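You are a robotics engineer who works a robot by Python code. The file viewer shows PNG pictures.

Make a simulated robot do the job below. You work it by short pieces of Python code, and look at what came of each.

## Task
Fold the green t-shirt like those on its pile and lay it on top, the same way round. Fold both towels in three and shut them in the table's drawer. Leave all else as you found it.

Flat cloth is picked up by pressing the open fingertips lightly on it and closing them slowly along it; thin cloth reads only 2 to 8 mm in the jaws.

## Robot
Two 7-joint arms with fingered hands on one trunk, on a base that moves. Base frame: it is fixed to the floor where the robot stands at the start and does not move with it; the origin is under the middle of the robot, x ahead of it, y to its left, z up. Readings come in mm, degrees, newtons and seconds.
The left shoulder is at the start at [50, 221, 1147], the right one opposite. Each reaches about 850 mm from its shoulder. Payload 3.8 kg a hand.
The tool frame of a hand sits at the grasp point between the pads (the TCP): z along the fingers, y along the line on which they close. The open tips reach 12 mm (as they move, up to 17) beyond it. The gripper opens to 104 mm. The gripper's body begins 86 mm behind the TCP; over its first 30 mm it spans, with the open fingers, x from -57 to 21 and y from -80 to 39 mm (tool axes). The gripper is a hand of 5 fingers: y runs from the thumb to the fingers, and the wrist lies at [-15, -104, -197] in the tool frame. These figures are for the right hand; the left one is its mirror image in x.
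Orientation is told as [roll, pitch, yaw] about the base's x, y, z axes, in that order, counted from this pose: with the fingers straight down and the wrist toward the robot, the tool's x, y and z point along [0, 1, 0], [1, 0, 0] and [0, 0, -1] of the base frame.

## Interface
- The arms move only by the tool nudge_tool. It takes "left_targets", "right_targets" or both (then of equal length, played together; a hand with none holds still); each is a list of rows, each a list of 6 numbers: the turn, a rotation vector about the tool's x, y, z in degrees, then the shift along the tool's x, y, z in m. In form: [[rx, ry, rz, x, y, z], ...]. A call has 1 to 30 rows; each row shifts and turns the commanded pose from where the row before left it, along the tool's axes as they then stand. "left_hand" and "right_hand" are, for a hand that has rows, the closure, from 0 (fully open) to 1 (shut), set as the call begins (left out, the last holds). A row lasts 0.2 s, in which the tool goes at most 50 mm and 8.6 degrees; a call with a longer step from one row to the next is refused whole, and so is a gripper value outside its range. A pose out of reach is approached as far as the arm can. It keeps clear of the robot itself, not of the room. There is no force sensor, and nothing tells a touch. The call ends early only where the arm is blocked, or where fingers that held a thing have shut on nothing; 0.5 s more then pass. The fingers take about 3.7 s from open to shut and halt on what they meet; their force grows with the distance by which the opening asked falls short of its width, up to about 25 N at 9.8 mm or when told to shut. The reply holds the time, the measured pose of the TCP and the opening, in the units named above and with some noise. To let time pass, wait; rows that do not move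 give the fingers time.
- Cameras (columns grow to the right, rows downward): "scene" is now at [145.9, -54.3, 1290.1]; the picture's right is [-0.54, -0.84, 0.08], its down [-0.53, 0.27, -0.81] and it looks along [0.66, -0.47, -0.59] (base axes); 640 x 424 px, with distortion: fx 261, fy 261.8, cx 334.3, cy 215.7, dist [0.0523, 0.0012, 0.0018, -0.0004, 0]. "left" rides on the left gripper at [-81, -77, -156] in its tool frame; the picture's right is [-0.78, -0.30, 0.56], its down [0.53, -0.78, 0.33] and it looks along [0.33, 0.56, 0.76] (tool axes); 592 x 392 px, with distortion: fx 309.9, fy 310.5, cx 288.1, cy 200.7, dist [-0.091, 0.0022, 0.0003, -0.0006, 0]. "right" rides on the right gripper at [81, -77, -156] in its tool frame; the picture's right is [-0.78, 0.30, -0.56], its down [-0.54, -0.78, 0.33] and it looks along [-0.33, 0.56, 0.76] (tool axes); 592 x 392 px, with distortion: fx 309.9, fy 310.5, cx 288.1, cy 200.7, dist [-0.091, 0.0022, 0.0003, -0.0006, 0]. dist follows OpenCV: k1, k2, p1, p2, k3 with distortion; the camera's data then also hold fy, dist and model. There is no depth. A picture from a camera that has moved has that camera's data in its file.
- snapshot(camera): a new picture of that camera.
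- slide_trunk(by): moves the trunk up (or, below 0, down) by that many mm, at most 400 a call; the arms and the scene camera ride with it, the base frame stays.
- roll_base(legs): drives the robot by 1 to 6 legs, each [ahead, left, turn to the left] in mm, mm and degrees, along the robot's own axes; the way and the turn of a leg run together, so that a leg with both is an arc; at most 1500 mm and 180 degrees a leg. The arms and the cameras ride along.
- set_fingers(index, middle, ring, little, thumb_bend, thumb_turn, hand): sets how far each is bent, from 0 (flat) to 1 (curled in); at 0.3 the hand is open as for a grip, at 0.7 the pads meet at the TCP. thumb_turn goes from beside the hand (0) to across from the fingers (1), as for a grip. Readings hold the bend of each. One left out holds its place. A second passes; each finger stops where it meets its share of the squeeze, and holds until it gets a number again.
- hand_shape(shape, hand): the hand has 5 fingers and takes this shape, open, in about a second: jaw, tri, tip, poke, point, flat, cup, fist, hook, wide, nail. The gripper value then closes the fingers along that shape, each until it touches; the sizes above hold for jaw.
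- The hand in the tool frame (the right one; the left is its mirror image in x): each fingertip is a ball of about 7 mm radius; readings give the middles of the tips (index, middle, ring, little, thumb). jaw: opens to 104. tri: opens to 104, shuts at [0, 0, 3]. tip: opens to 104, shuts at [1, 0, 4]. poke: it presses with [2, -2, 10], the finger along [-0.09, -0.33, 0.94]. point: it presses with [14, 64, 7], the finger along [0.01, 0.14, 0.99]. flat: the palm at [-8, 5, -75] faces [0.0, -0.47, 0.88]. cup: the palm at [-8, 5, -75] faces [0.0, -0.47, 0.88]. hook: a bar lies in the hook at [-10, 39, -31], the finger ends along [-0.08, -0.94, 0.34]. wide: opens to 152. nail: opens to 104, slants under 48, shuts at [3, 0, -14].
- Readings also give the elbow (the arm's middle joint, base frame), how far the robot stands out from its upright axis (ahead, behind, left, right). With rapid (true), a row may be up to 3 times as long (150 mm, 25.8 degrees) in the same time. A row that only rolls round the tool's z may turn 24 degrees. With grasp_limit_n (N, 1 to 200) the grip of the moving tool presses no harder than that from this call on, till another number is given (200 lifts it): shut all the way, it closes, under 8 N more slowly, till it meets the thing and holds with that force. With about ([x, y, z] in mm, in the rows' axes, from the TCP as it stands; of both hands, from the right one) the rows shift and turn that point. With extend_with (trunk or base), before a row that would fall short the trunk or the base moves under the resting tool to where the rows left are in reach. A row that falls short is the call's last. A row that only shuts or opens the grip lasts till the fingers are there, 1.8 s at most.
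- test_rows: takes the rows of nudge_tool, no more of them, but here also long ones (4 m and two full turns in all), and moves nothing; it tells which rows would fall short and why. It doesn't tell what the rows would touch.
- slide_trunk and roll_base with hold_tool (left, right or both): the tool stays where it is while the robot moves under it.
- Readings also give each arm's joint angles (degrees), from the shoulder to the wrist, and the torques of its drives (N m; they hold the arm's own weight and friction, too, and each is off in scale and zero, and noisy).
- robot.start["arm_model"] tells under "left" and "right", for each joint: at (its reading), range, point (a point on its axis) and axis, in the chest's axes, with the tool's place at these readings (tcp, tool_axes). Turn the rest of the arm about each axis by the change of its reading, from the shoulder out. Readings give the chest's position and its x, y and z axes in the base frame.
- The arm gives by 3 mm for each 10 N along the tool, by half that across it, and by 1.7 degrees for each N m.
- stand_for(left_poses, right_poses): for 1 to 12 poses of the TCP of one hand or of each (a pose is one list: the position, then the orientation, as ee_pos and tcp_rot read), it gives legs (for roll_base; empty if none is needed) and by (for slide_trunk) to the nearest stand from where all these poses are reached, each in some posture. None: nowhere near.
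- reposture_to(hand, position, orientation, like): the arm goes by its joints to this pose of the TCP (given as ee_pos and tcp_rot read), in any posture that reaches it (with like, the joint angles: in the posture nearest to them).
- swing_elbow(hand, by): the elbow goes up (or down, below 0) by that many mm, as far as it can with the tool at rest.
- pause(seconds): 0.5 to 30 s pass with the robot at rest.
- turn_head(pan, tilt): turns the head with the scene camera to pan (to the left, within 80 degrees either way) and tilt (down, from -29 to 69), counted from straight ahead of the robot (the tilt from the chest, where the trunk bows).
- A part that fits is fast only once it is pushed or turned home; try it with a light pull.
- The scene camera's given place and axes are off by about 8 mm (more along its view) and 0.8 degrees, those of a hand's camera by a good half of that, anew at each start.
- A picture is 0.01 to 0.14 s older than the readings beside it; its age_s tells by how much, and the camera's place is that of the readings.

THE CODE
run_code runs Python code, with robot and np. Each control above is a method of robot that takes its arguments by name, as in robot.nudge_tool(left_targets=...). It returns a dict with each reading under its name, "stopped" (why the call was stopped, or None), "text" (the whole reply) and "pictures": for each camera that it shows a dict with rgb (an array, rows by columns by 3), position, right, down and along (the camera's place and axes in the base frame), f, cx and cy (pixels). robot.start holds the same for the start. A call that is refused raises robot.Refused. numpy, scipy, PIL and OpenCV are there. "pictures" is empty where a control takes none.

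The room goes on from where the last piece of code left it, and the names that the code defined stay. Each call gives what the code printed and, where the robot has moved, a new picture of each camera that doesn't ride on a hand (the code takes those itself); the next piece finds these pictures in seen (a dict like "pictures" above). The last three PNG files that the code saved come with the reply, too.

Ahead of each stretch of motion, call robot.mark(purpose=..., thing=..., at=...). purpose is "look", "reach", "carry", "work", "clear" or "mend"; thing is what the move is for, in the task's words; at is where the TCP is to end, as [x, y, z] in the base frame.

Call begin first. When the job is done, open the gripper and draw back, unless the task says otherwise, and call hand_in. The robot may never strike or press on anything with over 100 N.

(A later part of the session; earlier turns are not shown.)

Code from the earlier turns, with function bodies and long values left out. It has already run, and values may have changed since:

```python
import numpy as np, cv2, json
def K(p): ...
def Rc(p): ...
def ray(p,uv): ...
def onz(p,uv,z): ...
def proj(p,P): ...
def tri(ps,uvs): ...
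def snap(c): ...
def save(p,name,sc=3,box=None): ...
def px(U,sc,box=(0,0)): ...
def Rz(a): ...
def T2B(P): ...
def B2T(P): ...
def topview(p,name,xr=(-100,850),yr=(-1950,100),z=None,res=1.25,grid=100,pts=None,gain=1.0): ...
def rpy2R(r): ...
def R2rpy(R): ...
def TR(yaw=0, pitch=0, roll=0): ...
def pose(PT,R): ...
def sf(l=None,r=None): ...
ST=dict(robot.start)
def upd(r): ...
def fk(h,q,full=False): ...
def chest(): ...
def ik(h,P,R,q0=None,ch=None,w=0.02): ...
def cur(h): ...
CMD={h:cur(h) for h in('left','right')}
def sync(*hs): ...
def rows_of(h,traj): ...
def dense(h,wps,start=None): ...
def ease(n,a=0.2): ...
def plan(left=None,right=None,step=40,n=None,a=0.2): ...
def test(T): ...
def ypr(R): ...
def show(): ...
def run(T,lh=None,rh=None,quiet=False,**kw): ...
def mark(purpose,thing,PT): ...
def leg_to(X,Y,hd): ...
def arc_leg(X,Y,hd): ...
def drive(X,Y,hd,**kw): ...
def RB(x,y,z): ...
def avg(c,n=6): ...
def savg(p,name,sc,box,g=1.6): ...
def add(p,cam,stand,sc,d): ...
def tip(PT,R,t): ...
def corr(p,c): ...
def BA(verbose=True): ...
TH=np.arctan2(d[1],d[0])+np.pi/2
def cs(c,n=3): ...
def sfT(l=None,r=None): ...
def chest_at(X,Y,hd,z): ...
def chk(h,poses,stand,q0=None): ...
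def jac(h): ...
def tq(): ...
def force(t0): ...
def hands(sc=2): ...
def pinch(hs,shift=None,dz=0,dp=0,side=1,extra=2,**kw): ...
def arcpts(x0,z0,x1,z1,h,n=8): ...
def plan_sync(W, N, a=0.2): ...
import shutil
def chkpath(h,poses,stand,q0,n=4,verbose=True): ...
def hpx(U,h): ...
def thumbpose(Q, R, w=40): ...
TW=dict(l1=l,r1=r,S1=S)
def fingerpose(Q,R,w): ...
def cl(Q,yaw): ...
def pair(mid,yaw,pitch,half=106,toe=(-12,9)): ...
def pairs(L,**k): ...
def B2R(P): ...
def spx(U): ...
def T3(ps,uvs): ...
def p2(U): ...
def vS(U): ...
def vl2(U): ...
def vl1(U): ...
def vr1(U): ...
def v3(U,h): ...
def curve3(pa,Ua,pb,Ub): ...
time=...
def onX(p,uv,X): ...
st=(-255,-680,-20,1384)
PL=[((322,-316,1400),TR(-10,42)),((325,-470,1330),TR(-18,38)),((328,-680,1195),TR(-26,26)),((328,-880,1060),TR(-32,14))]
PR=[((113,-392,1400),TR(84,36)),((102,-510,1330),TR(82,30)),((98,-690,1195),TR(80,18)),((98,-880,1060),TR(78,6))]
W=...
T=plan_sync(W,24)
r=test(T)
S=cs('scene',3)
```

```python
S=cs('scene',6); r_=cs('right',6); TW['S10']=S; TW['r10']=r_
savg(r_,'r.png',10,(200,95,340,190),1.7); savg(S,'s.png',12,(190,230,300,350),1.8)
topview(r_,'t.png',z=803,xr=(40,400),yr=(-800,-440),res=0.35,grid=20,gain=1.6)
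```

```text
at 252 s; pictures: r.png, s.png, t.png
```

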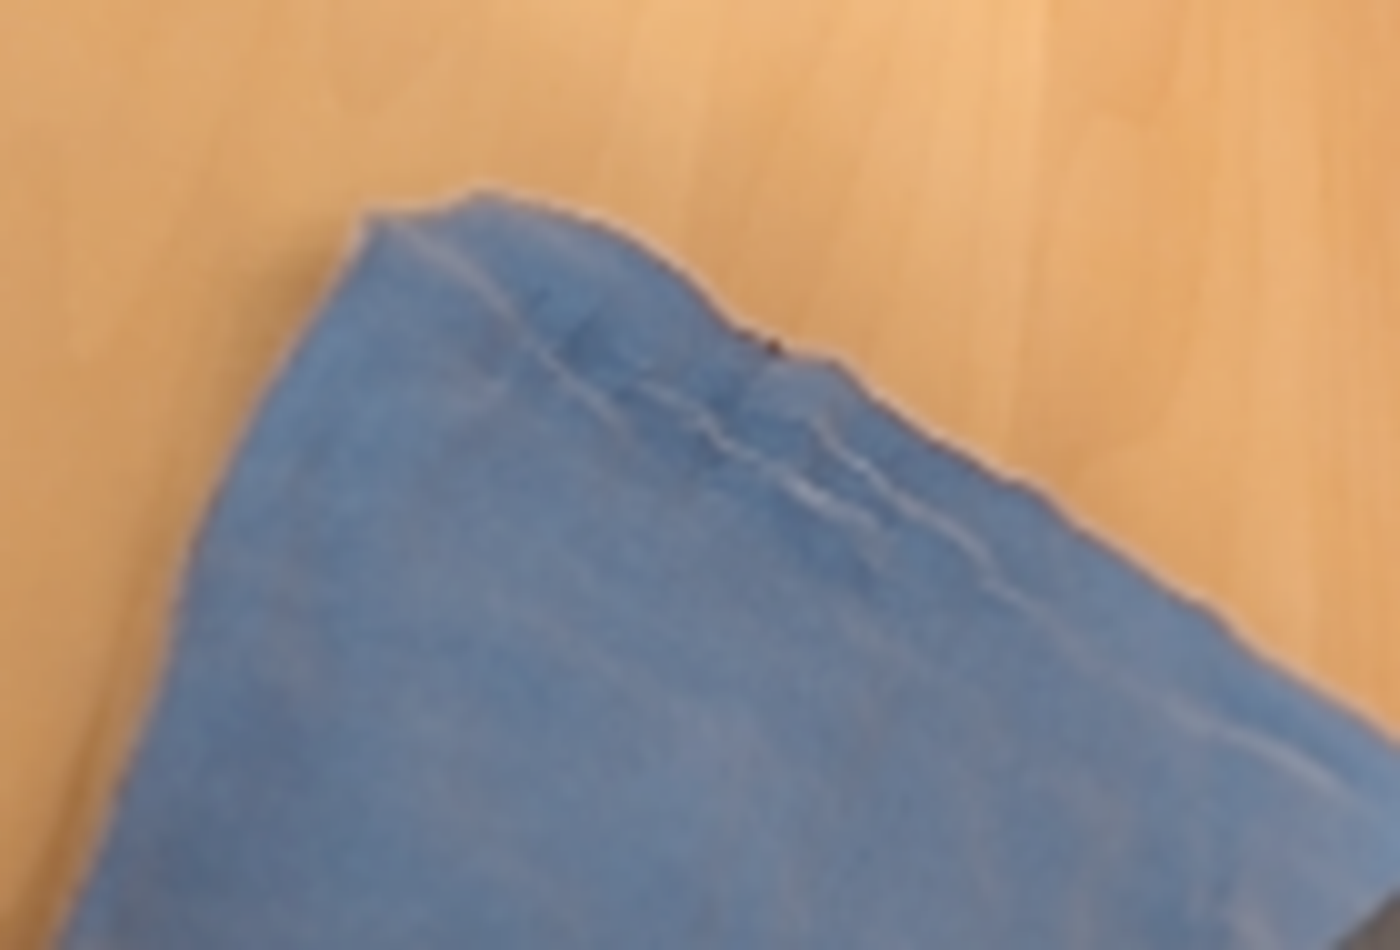

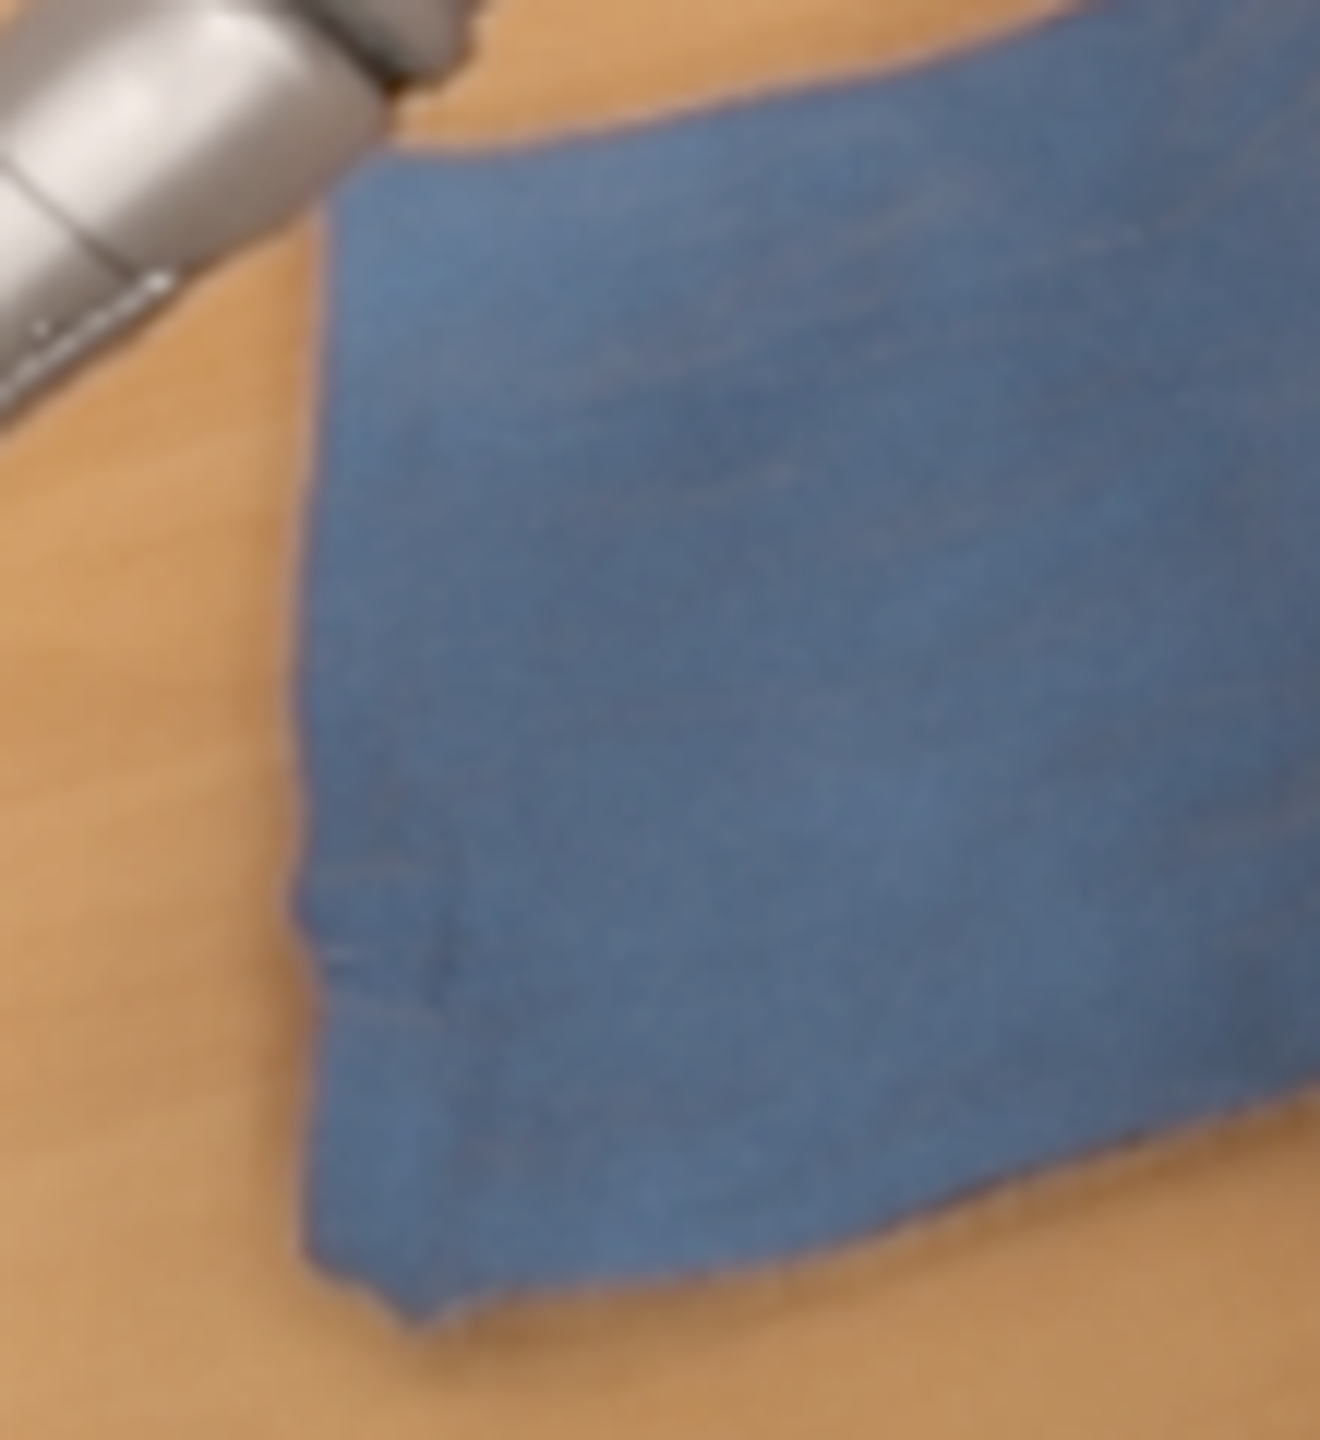

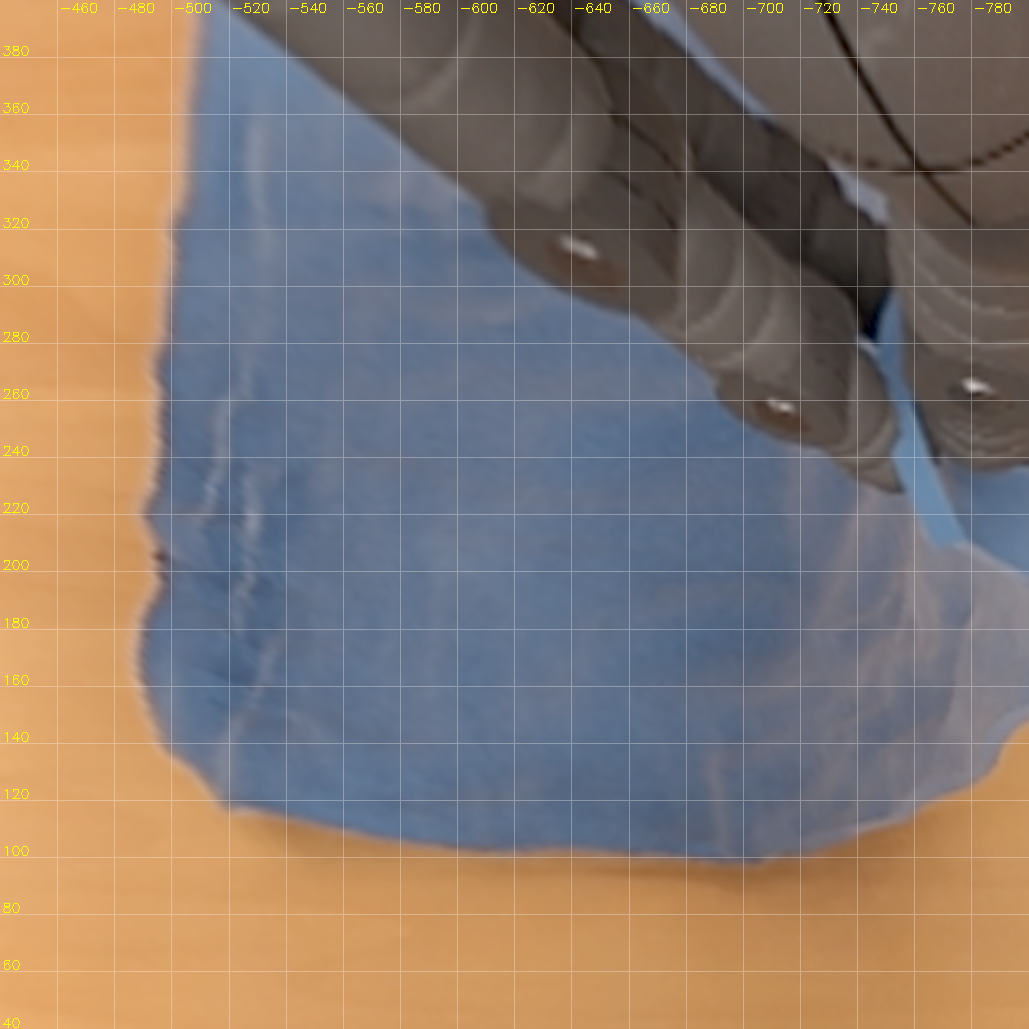

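```python
mark('work','blue towel',CMD['left'][0]+[0,0,-115])
upd(robot.slide_trunk(by=-115)); sync(); show(); time.sleep(0.5)
S=cs('scene',5); r_=cs('right',4); l=cs('left',4); TW['S11']=S; TW['r11']=r_; TW['l11']=l
savg(S,'s.png',5,(160,160,440,380),1.6); topview(S,'t.png',z=803,xr=(0,550),yr=(-1050,-400),res=0.6,grid=50,gain=1.5); savg(r_,'r.png',3,(100,60,500,392),1.5)
```

```text
left T [ 329.  -881.3  942. ] ypr [-31.8  12.   -0.2] err [0. 0. 0.] w 0.0 q [ 36.   3. -32.  80.   3. -62.  22.] elb [  13. -544. 1039.]
right T [  98.8 -881.2  942. ] ypr [78.   5.   0.2] err [0. 0. 0.] w 0.0 q [ 43.  43. -51. 103.  91. -72. -56.] elb [ -216. -1124.  1105.]
t 253.5 base T [-254.9 -680. ] -19.3 chest [-272.5 -674.6 1267.8] bow 2.2 [-339.0, 118.0] None
at 254 s; pictures: scene, s.png, t.png, r.png
```

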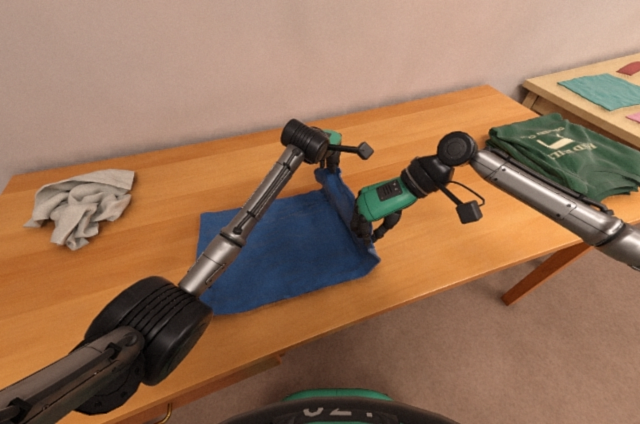

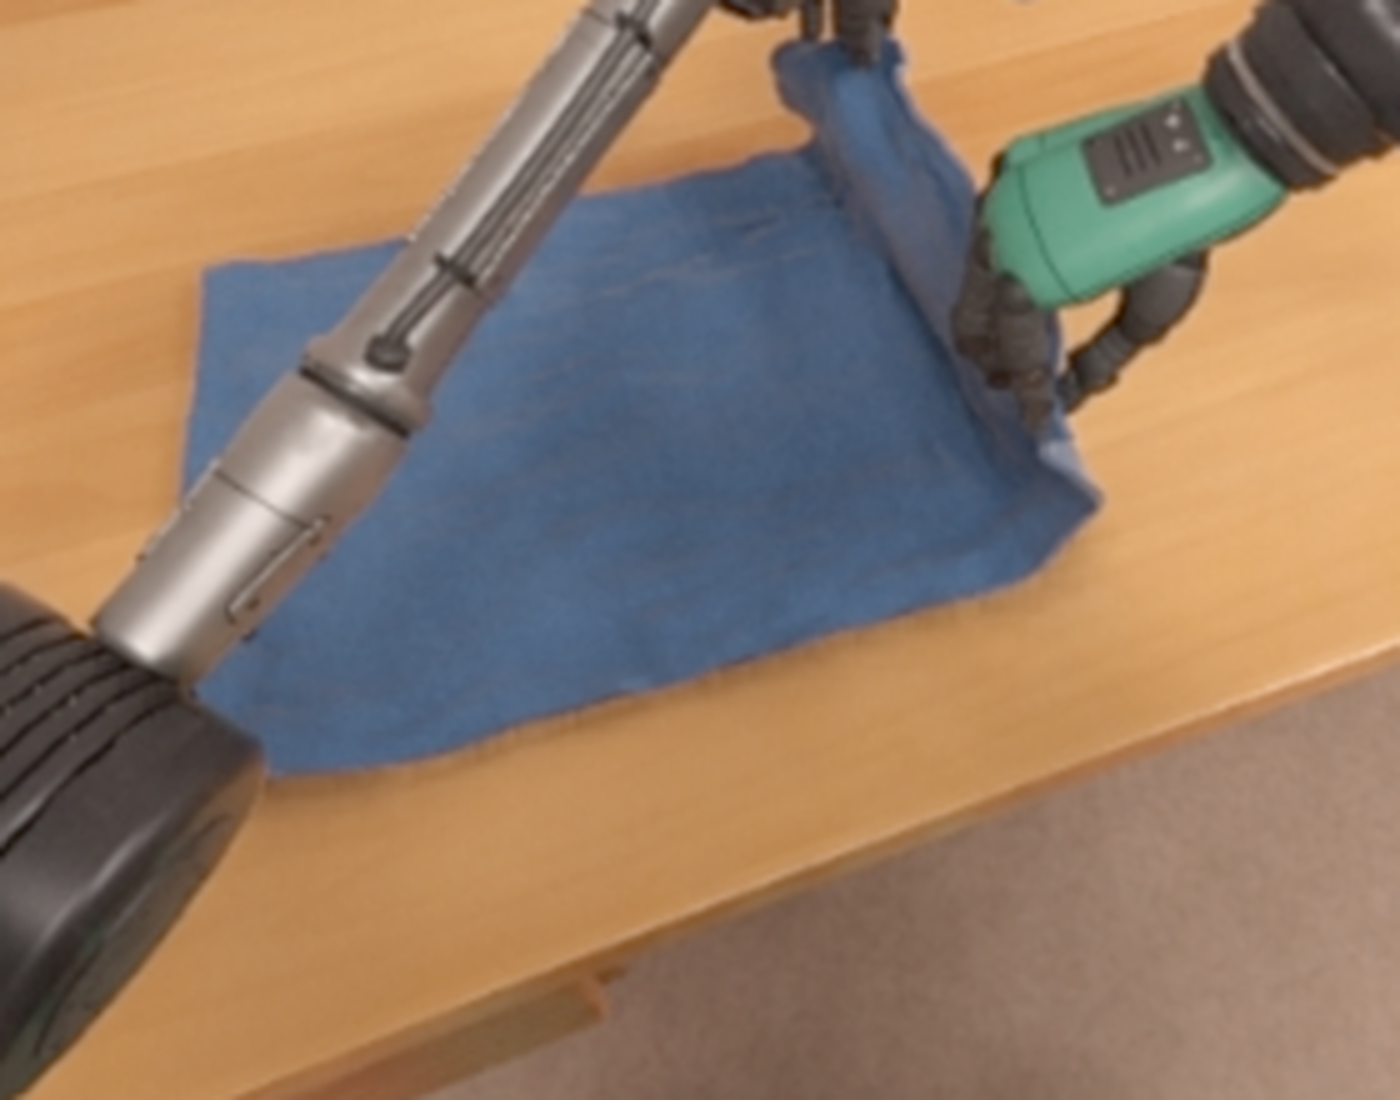

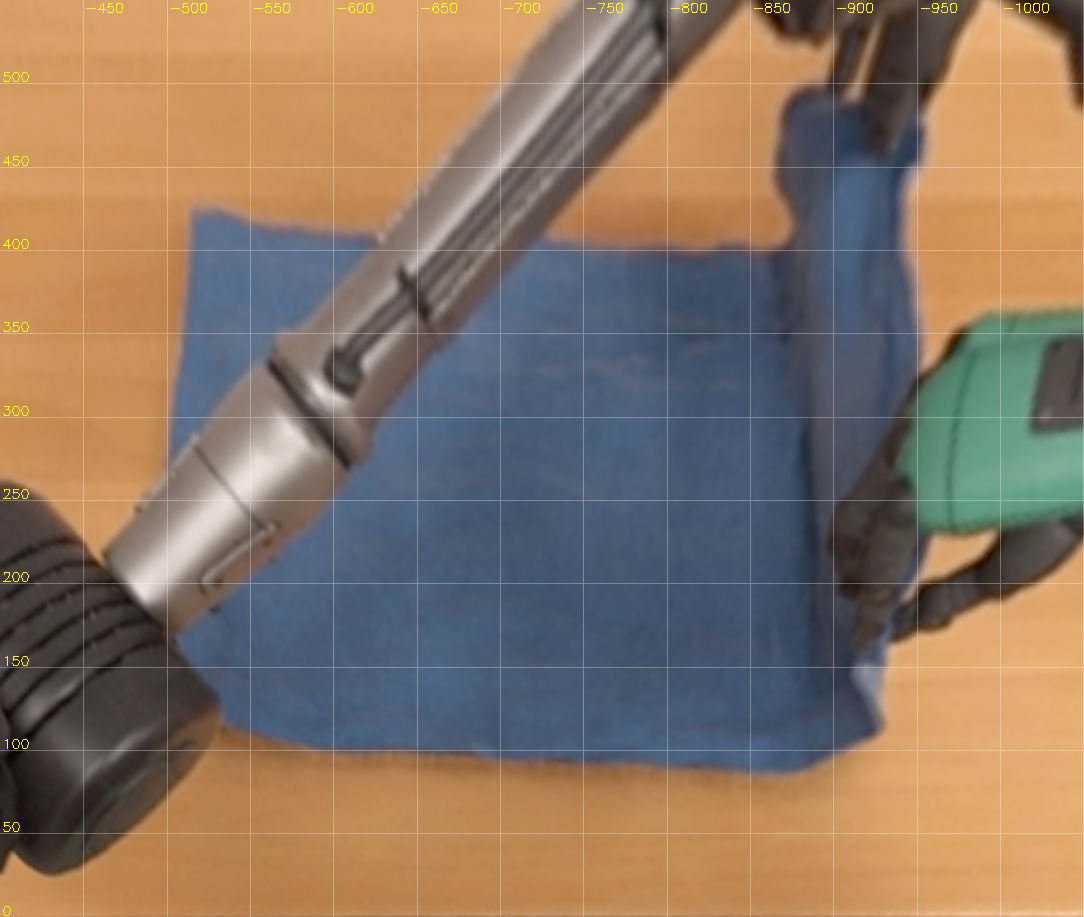

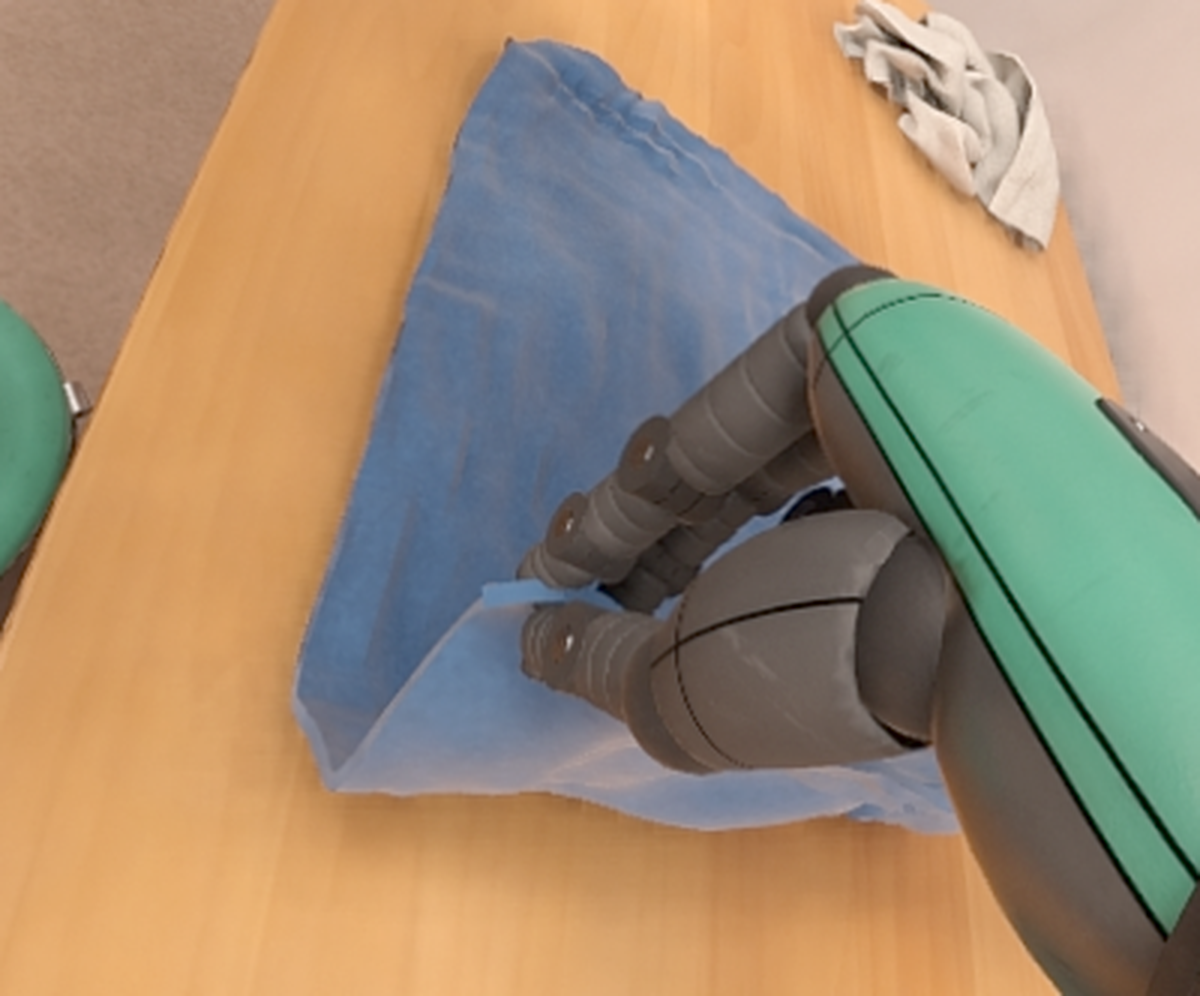

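```python
E=[T3([S,r_],[px(a,5,(160,160)),px(b,3,(100,60))]) for a,b in (((1020,582),(297,695)),((1102,497),(332,790)),((1050,445),(485,598)))]
for e in E: print(e[0].round(),e[1])
print(B2T(onz(r_,px((300,660),3,(100,60)),804)).round(),B2T(onz(r_,px((512,42),3,(100,60)),806)).round())
print([np.linalg.norm(E[i+1][0]-E[i][0]) for i in range(2)])
# which way does roll lean
for ro in (-25,25):
    R=Rz(-TH)@TR(-32,5,ro); print(ro,'fingers',R[:,2].round(2),'x',R[:,0].round(2))
```

```text
[  89. -874.  800.] [1.4, 1.4]
[  87. -909.  858.] [0.7, 0.7]
[  86. -876.  923.] [0.8, 0.8]
[[  87. -864.  804.]] [[ 118. -520.  806.]]
[np.float64(68.70578022867497), np.float64(72.73259612258217)]
-25 fingers [-0.2 -0.4 -0.9] x [ 0.5  0.8 -0.4]
25 fingers [ 0.3  0.3 -0.9] x [0.5 0.8 0.4]
at 254 s; pictures: none, as the robot has not moved
```

```python
W={'left':[((336,-838,935),TR(-30,9,-6)),((341,-790,908),TR(-28,6,-13)),((344,-755,870),TR(-26,3,-19)),((345,-736,836),TR(-25,0,-22))],
   'right':[((106,-826,948),TR(80,3)),((111,-770,925),TR(82,-1)),((113,-726,880),TR(84,-5)),((114,-702,829),TR(85,-8))]}
T=plan_sync(W,14); r=test(T)
mark('work','blue towel',W['left'][-1][0])
if 'every row' in r['text']:
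    run(T); time.sleep(0.5)
    S=cs('scene',4); savg(S,'s.png',5,(160,160,440,380),1.6); topview(S,'t.png',z=806,xr=(0,550),yr=(-1050,-400),res=0.6,grid=50,gain=1.5); hands()
```

```text
every row is in reach
left fingertips at the last pose, as now bent (base frame): [[850.0, -809.0, 833.0], [860.0, -795.0, 826.0], [868.0, -780.0, 824.0], [882.0, -767.0, 830.0], [842.0, -794.0, 831.0]]
right fingertips at the last pose, as now bent (base frame): [[639.0, -684.0, 821.0], [654.0, -692.0, 822.0], [668.0, -702.0, 826.0], [683.0, -706.0, 839.0], [640.0, -697.0, 825.0]]
left T [ 345.5 -735.4  835.1] ypr [-25.1   0.2 -21.8] err [ 0.5  0.6 -0.9] w 0.0 q [ 28.  21. -23.  74.  42. -52.  11.] elb [   7. -440. 1029.]
right T [ 114.1 -701.3  826.9] ypr [84.9 -7.9 -0.4] err [ 0.1  0.7 -2.1] w 0.0 q [ 46.  12. -73.  84.  64. -67. -44.] elb [-124. -998. 1062.]
t 257.2 base T [-254.9 -679.9] -19.3 chest [-272.2 -674.5 1267.8] bow 2.2 [-339.0, 118.0] None
at 257 s; pictures: scene, s.png, t.png, h.png
```

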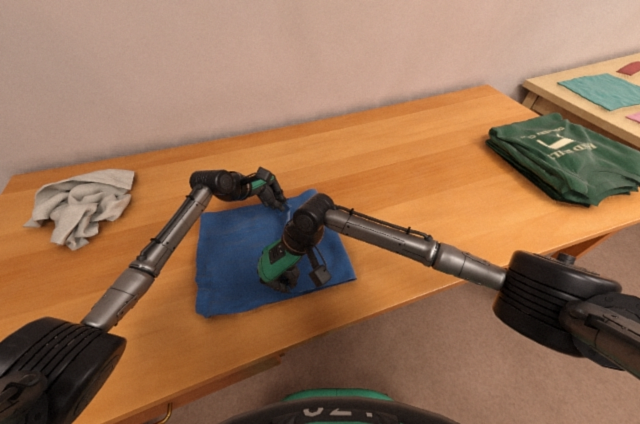

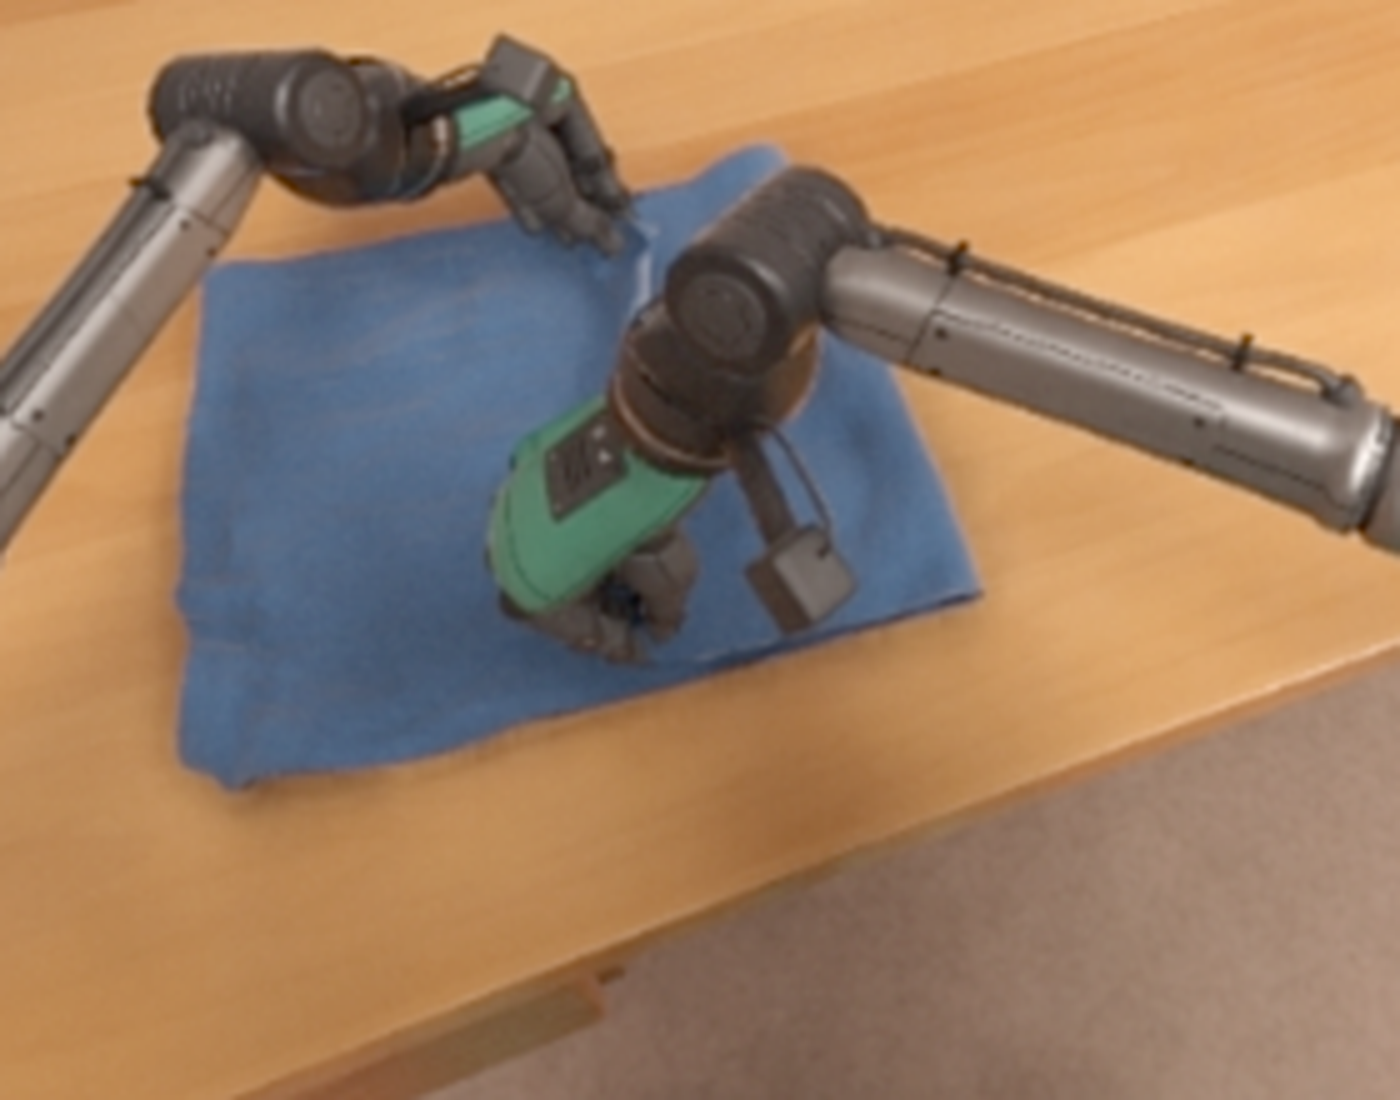

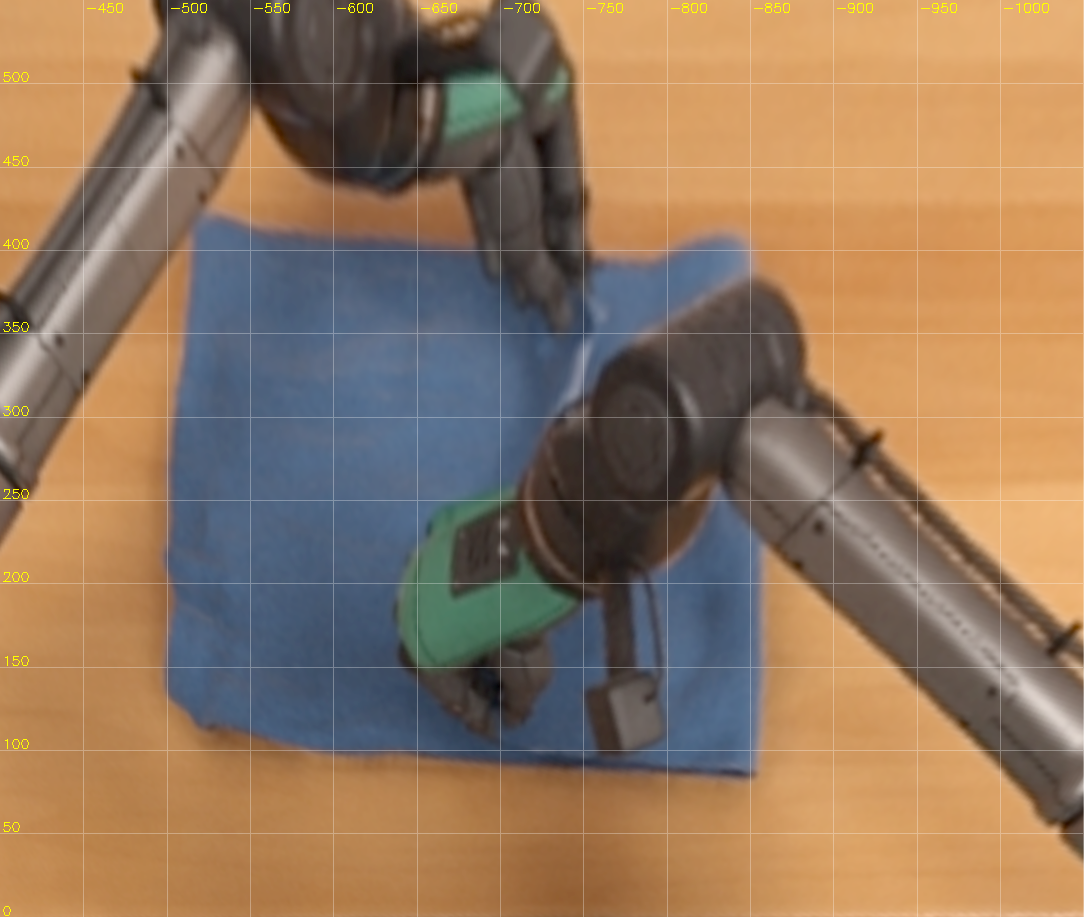

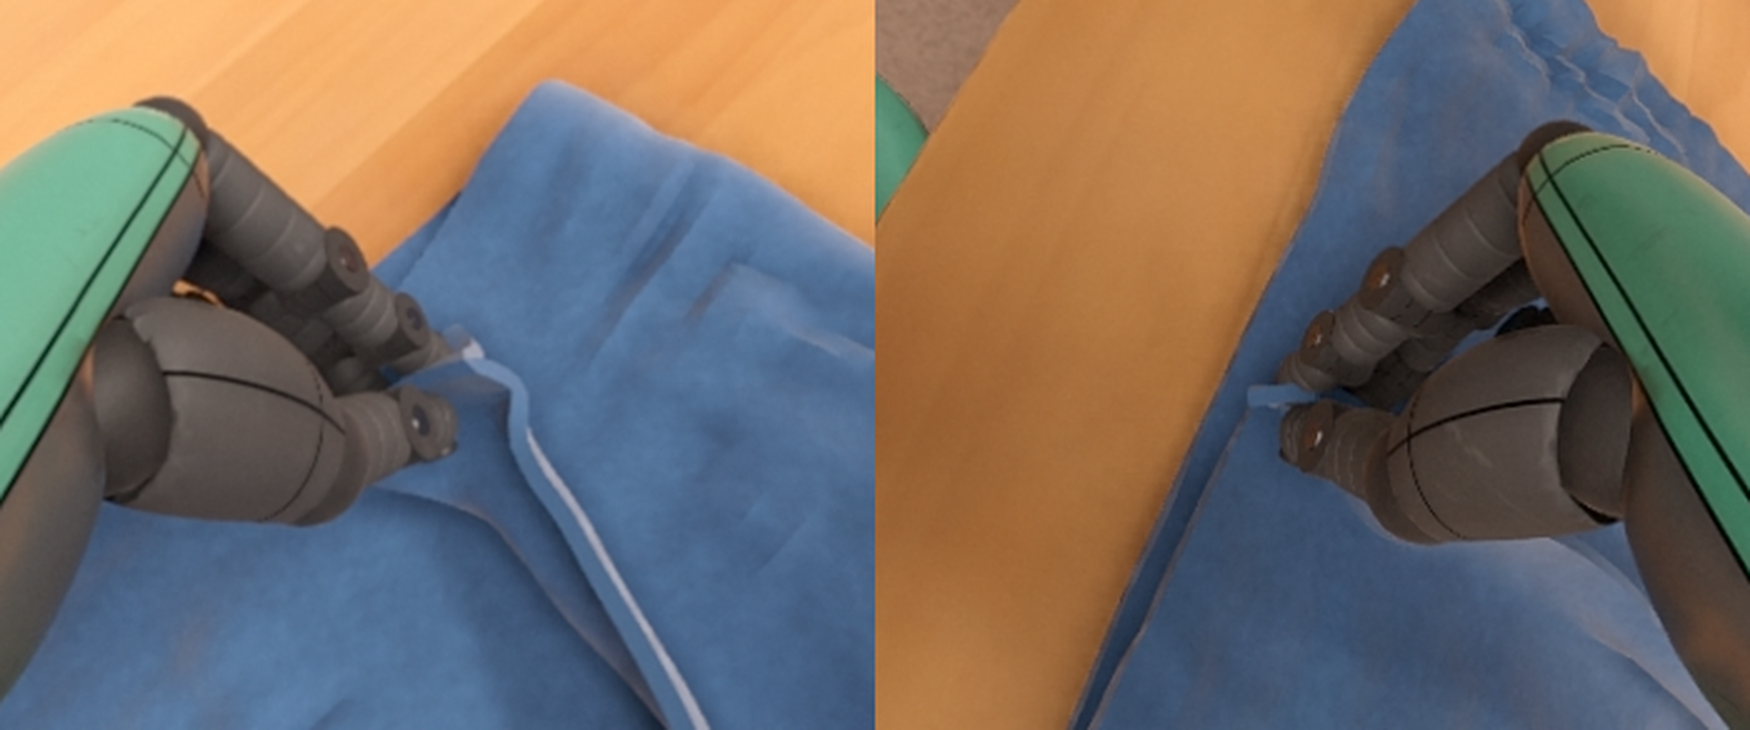

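```python
PL,RL=CMD['left']; PR,RR=CMD['right']
def ty(R): y=Rz(-TH)@R[:,1]; y[2]=0; return y/np.linalg.norm(y)
n=7
T={'left':[(PL+ty(RL)*16*(i+1)/n+np.array([0,4,6])*(i+1)/n,RL) for i in range(n)],'right':[(PR+ty(RR)*18*(i+1)/n,RR) for i in range(n)]}
mark('clear','blue towel',(365,-690,890))
run(T,lh=0.6,rh=0.6,quiet=True)
l,r_=hands(); shutil.copy('h.png','h0.png')
W={'left':[((366,-715,862),TR(-28,0,-18)),((368,-680,900),TR(-36,0,-8))],'right':[((115,-664,838),TR(85,-6)),((115,-640,895),TR(85,0))]}
T=plan_sync(W,7); r=test(T)
if 'every row' in r['text']:
    run(T); time.sleep(0.5)
    S=cs('scene',4); topview(S,'t.png',z=806,xr=(0,550),yr=(-1050,-400),res=0.6,grid=50,gain=1.5); hands()
```

```text
every row is in reach
left fingertips at the last pose, as now bent (base frame): [[901.0, -779.0, 896.0], [915.0, -770.0, 894.0], [928.0, -760.0, 895.0], [944.0, -753.0, 905.0], [873.0, -729.0, 896.0]]
right fingertips at the last pose, as now bent (base frame): [[670.0, -605.0, 889.0], [685.0, -611.0, 889.0], [701.0, -618.0, 893.0], [715.0, -623.0, 905.0], [652.0, -659.0, 890.0]]
left T [ 368.1 -679.   898.8] ypr [-36.1  -0.   -7.9] err [ 0.1  1.  -1.2] w 41.0 q [ 33.  30. -24.  81.  45. -63.   1.] elb [  32. -407. 1058.]
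right T [ 116.1 -640.   893.6] ypr [84.9 -0.1 -0.4] err [ 1.1 -0.  -1.4] w 43.3 q [ 47.   8. -69.  88.  66. -68. -39.] elb [-110. -979. 1066.]
t 260.8 base T [-254.9 -679.9] -19.3 chest [-272.  -674.5 1267.8] bow 2.2 [-339.0, 118.0] None
at 261 s; pictures: scene, h0.png, t.png, h.png
```

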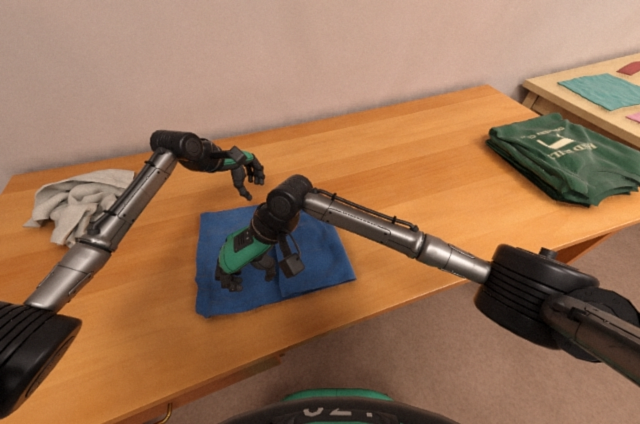

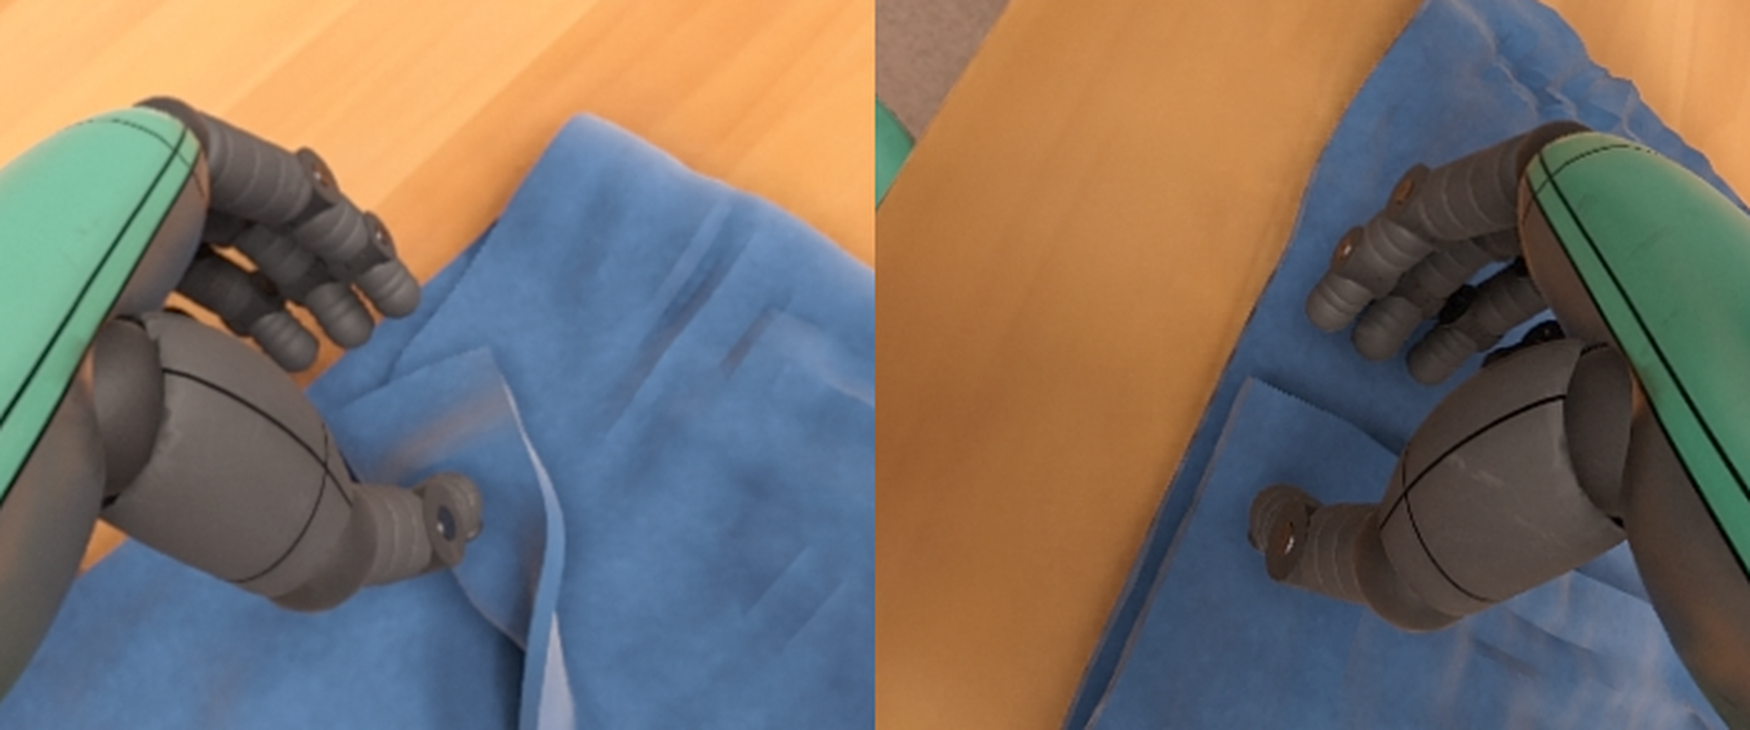

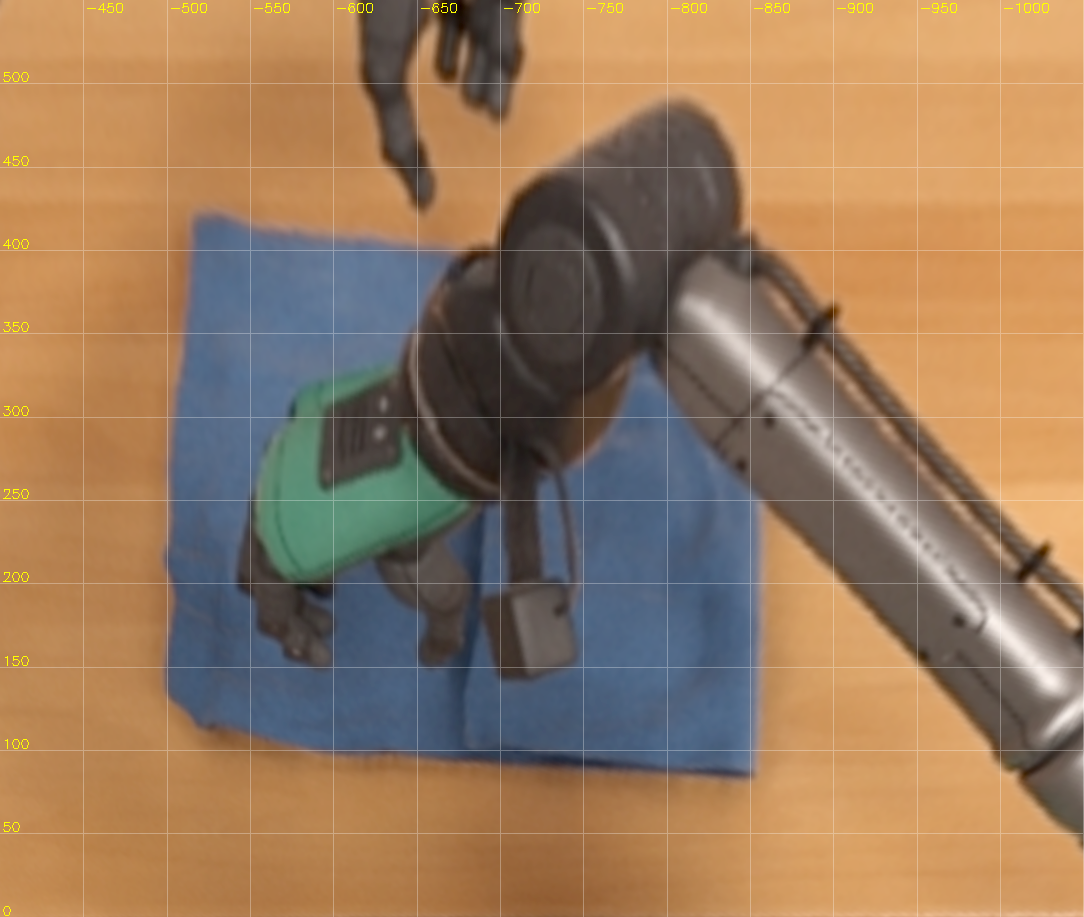

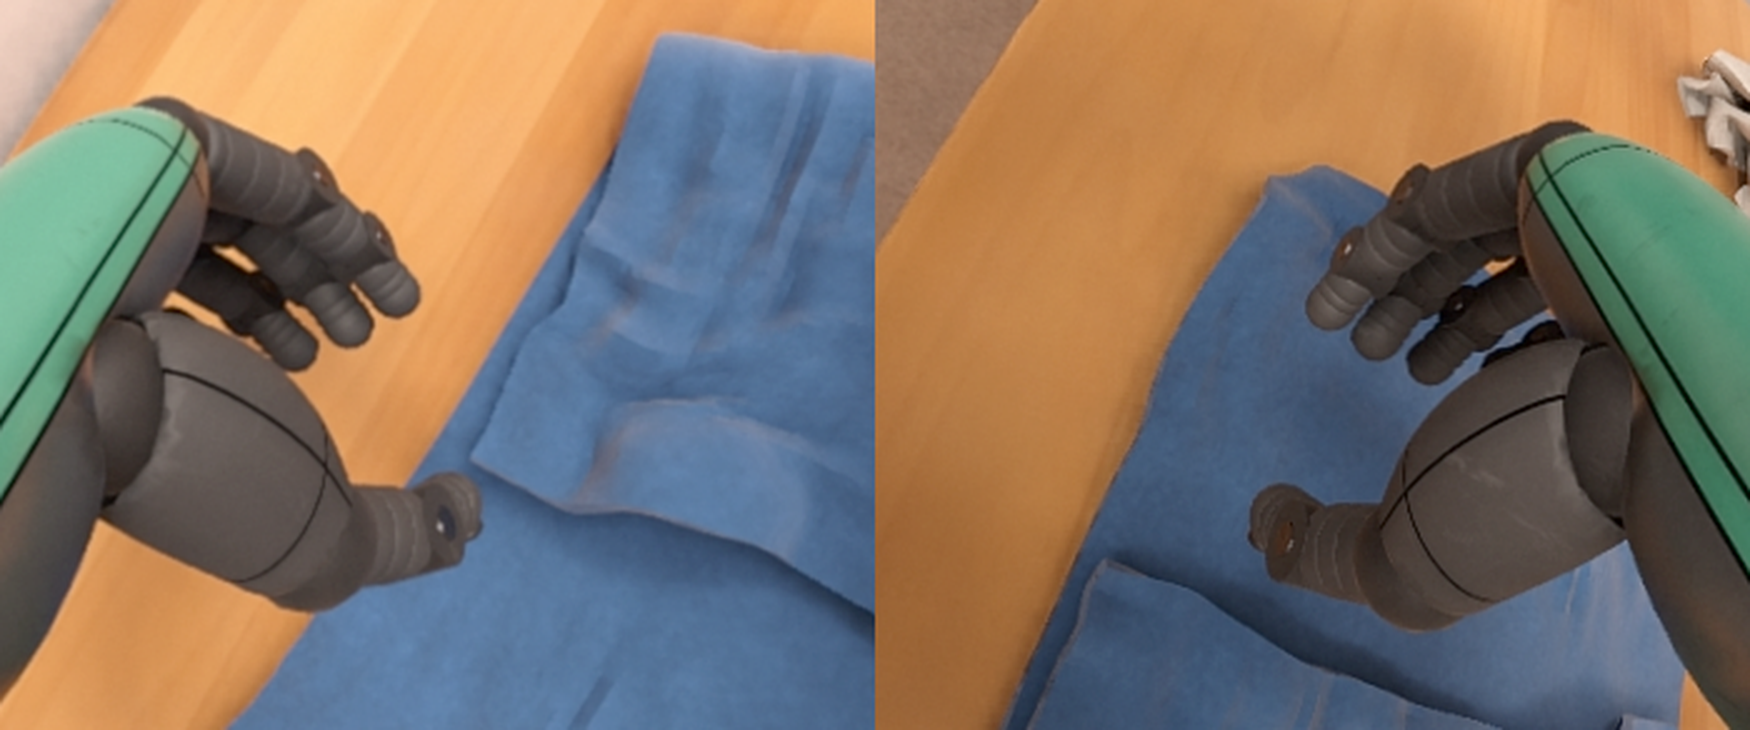

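```python
l=cs('left',4); r_=cs('right',4); TW['l12']=l; TW['r12']=r_; TW['S12']=S
topview(l,'tl.png',z=809,xr=(60,460),yr=(-900,-460),res=0.4,grid=20,gain=1.5)
topview(r_,'tr.png',z=806,xr=(60,460),yr=(-900,-460),res=0.4,grid=20,gain=1.5)
st=(-255,-680,-19.3,1180)
PL=[((385,-530,813),TR(-5,1)),((362,-560,900),TR(-8,3,-3)),((358,-680,945),TR(-12,5,5)),((352,-815,842),TR(-18,6,18))]
PR=[((153,-520,813),TR(5,1)),((175,-550,900),TR(5,1)),((170,-675,945),TR(3,1,8)),((163,-818,842),TR(0,1,22))]
chkpath('left',PL,st,ST['left_joint angles']); chkpath('right',PR,st,ST['right_joint angles'])
st=(-228,-740,-14,1230)
chkpath('left',PL,st,ST['left_joint angles']); chkpath('right',PR,st,ST['right_joint angles'])
```

```text
left [ 385. -530.  813.] [-5.  1.  0.] q [ 20.  37.  -9.  98.  22. -70.  28.] e 0.0 0.0 elb [  -6. -350.  953.]
left [ 362. -560.  900.] [-8.  3. -3.] q [ 22.  39.  -7. 110.  28. -80.  29.] e 0.0 0.0 elb [   4. -344.  963.]
left [ 358. -680.  945.] [-12.   5.   5.] q [ 41.  27. -26. 107.  13. -92.  33.] e 0.0 0.0 elb [  63. -430.  972.]
left [ 352. -815.  842.] [-18.   6.  18.] q [ 48.   8. -47.  79.  -7. -83.  39.] e 0.0 0.0 elb [  63. -536.  971.]
right [ 153. -520.  813.] [5. 1. 0.] q [ 39. -20. -77.  79.  -4. -83.  58.] e 0.0 0.0 elb [-105. -832.  957.]
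right [ 175. -550.  900.] [5. 1. 0.] q [ 45. -20. -69.  87.   1. -93.  51.] e 0.0 0.0 elb [ -81. -842.  976.]
right [ 170. -675.  945.] [3. 1. 8.] q [ 42.  -2. -54. 112.  11. -98.  44.] e 0.0 0.0 elb [-105. -933.  947.]
right [ 163. -818.  842.] [-0.  1. 22.] q [ 21.  24. -36. 117.  30. -69.  33.] e 0.0 0.0 elb [ -233. -1029.   916.]
left [ 385. -530.  813.] [-5.  1.  0.] q [ 16.  36. -12.  91.  24. -60.  22.] e 0.0 0.0 elb [ -29. -388. 1000.]
left [ 362. -560.  900.] [-8.  3. -3.] q [ 15.  40.  -8. 106.  30. -70.  24.] e 0.0 0.0 elb [ -31. -371. 1011.]
left [ 358. -680.  945.] [-12.   5.   5.] q [ 31.  28. -25. 108.  13. -84.  30.] e 0.0 0.0 elb [  23. -444. 1004.]
left [ 352. -815.  842.] [-18.   6.  18.] q [ 37.   9. -47.  82. -10. -76.  37.] e 0.0 0.0 elb [  33. -551.  996.]
right [ 153. -520.  813.] [5. 1. 0.] q [ 44. -20. -90.  70.   4. -76.  75.] e 11.4 2.6 elb [ -55. -879. 1027.]
right [ 175. -550.  900.] [5. 1. 0.] q [ 59. -19. -87.  78.  18. -86.  75.] e 0.0 0.0 elb [  -9. -894. 1078.]
right [ 170. -675.  945.] [3. 1. 8.] q [ 59.   8. -79. 109.  23. -88.  75.] e 0.0 0.0 elb [  -20. -1033.  1064.]
right [ 163. -818.  842.] [-0.  1. 22.] q [ 45.  42. -77. 117.  22. -52.  75.] e 0.0 0.0 elb [ -139. -1169.  1053.]
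at 261 s; pictures: tl.png, tr.png
```

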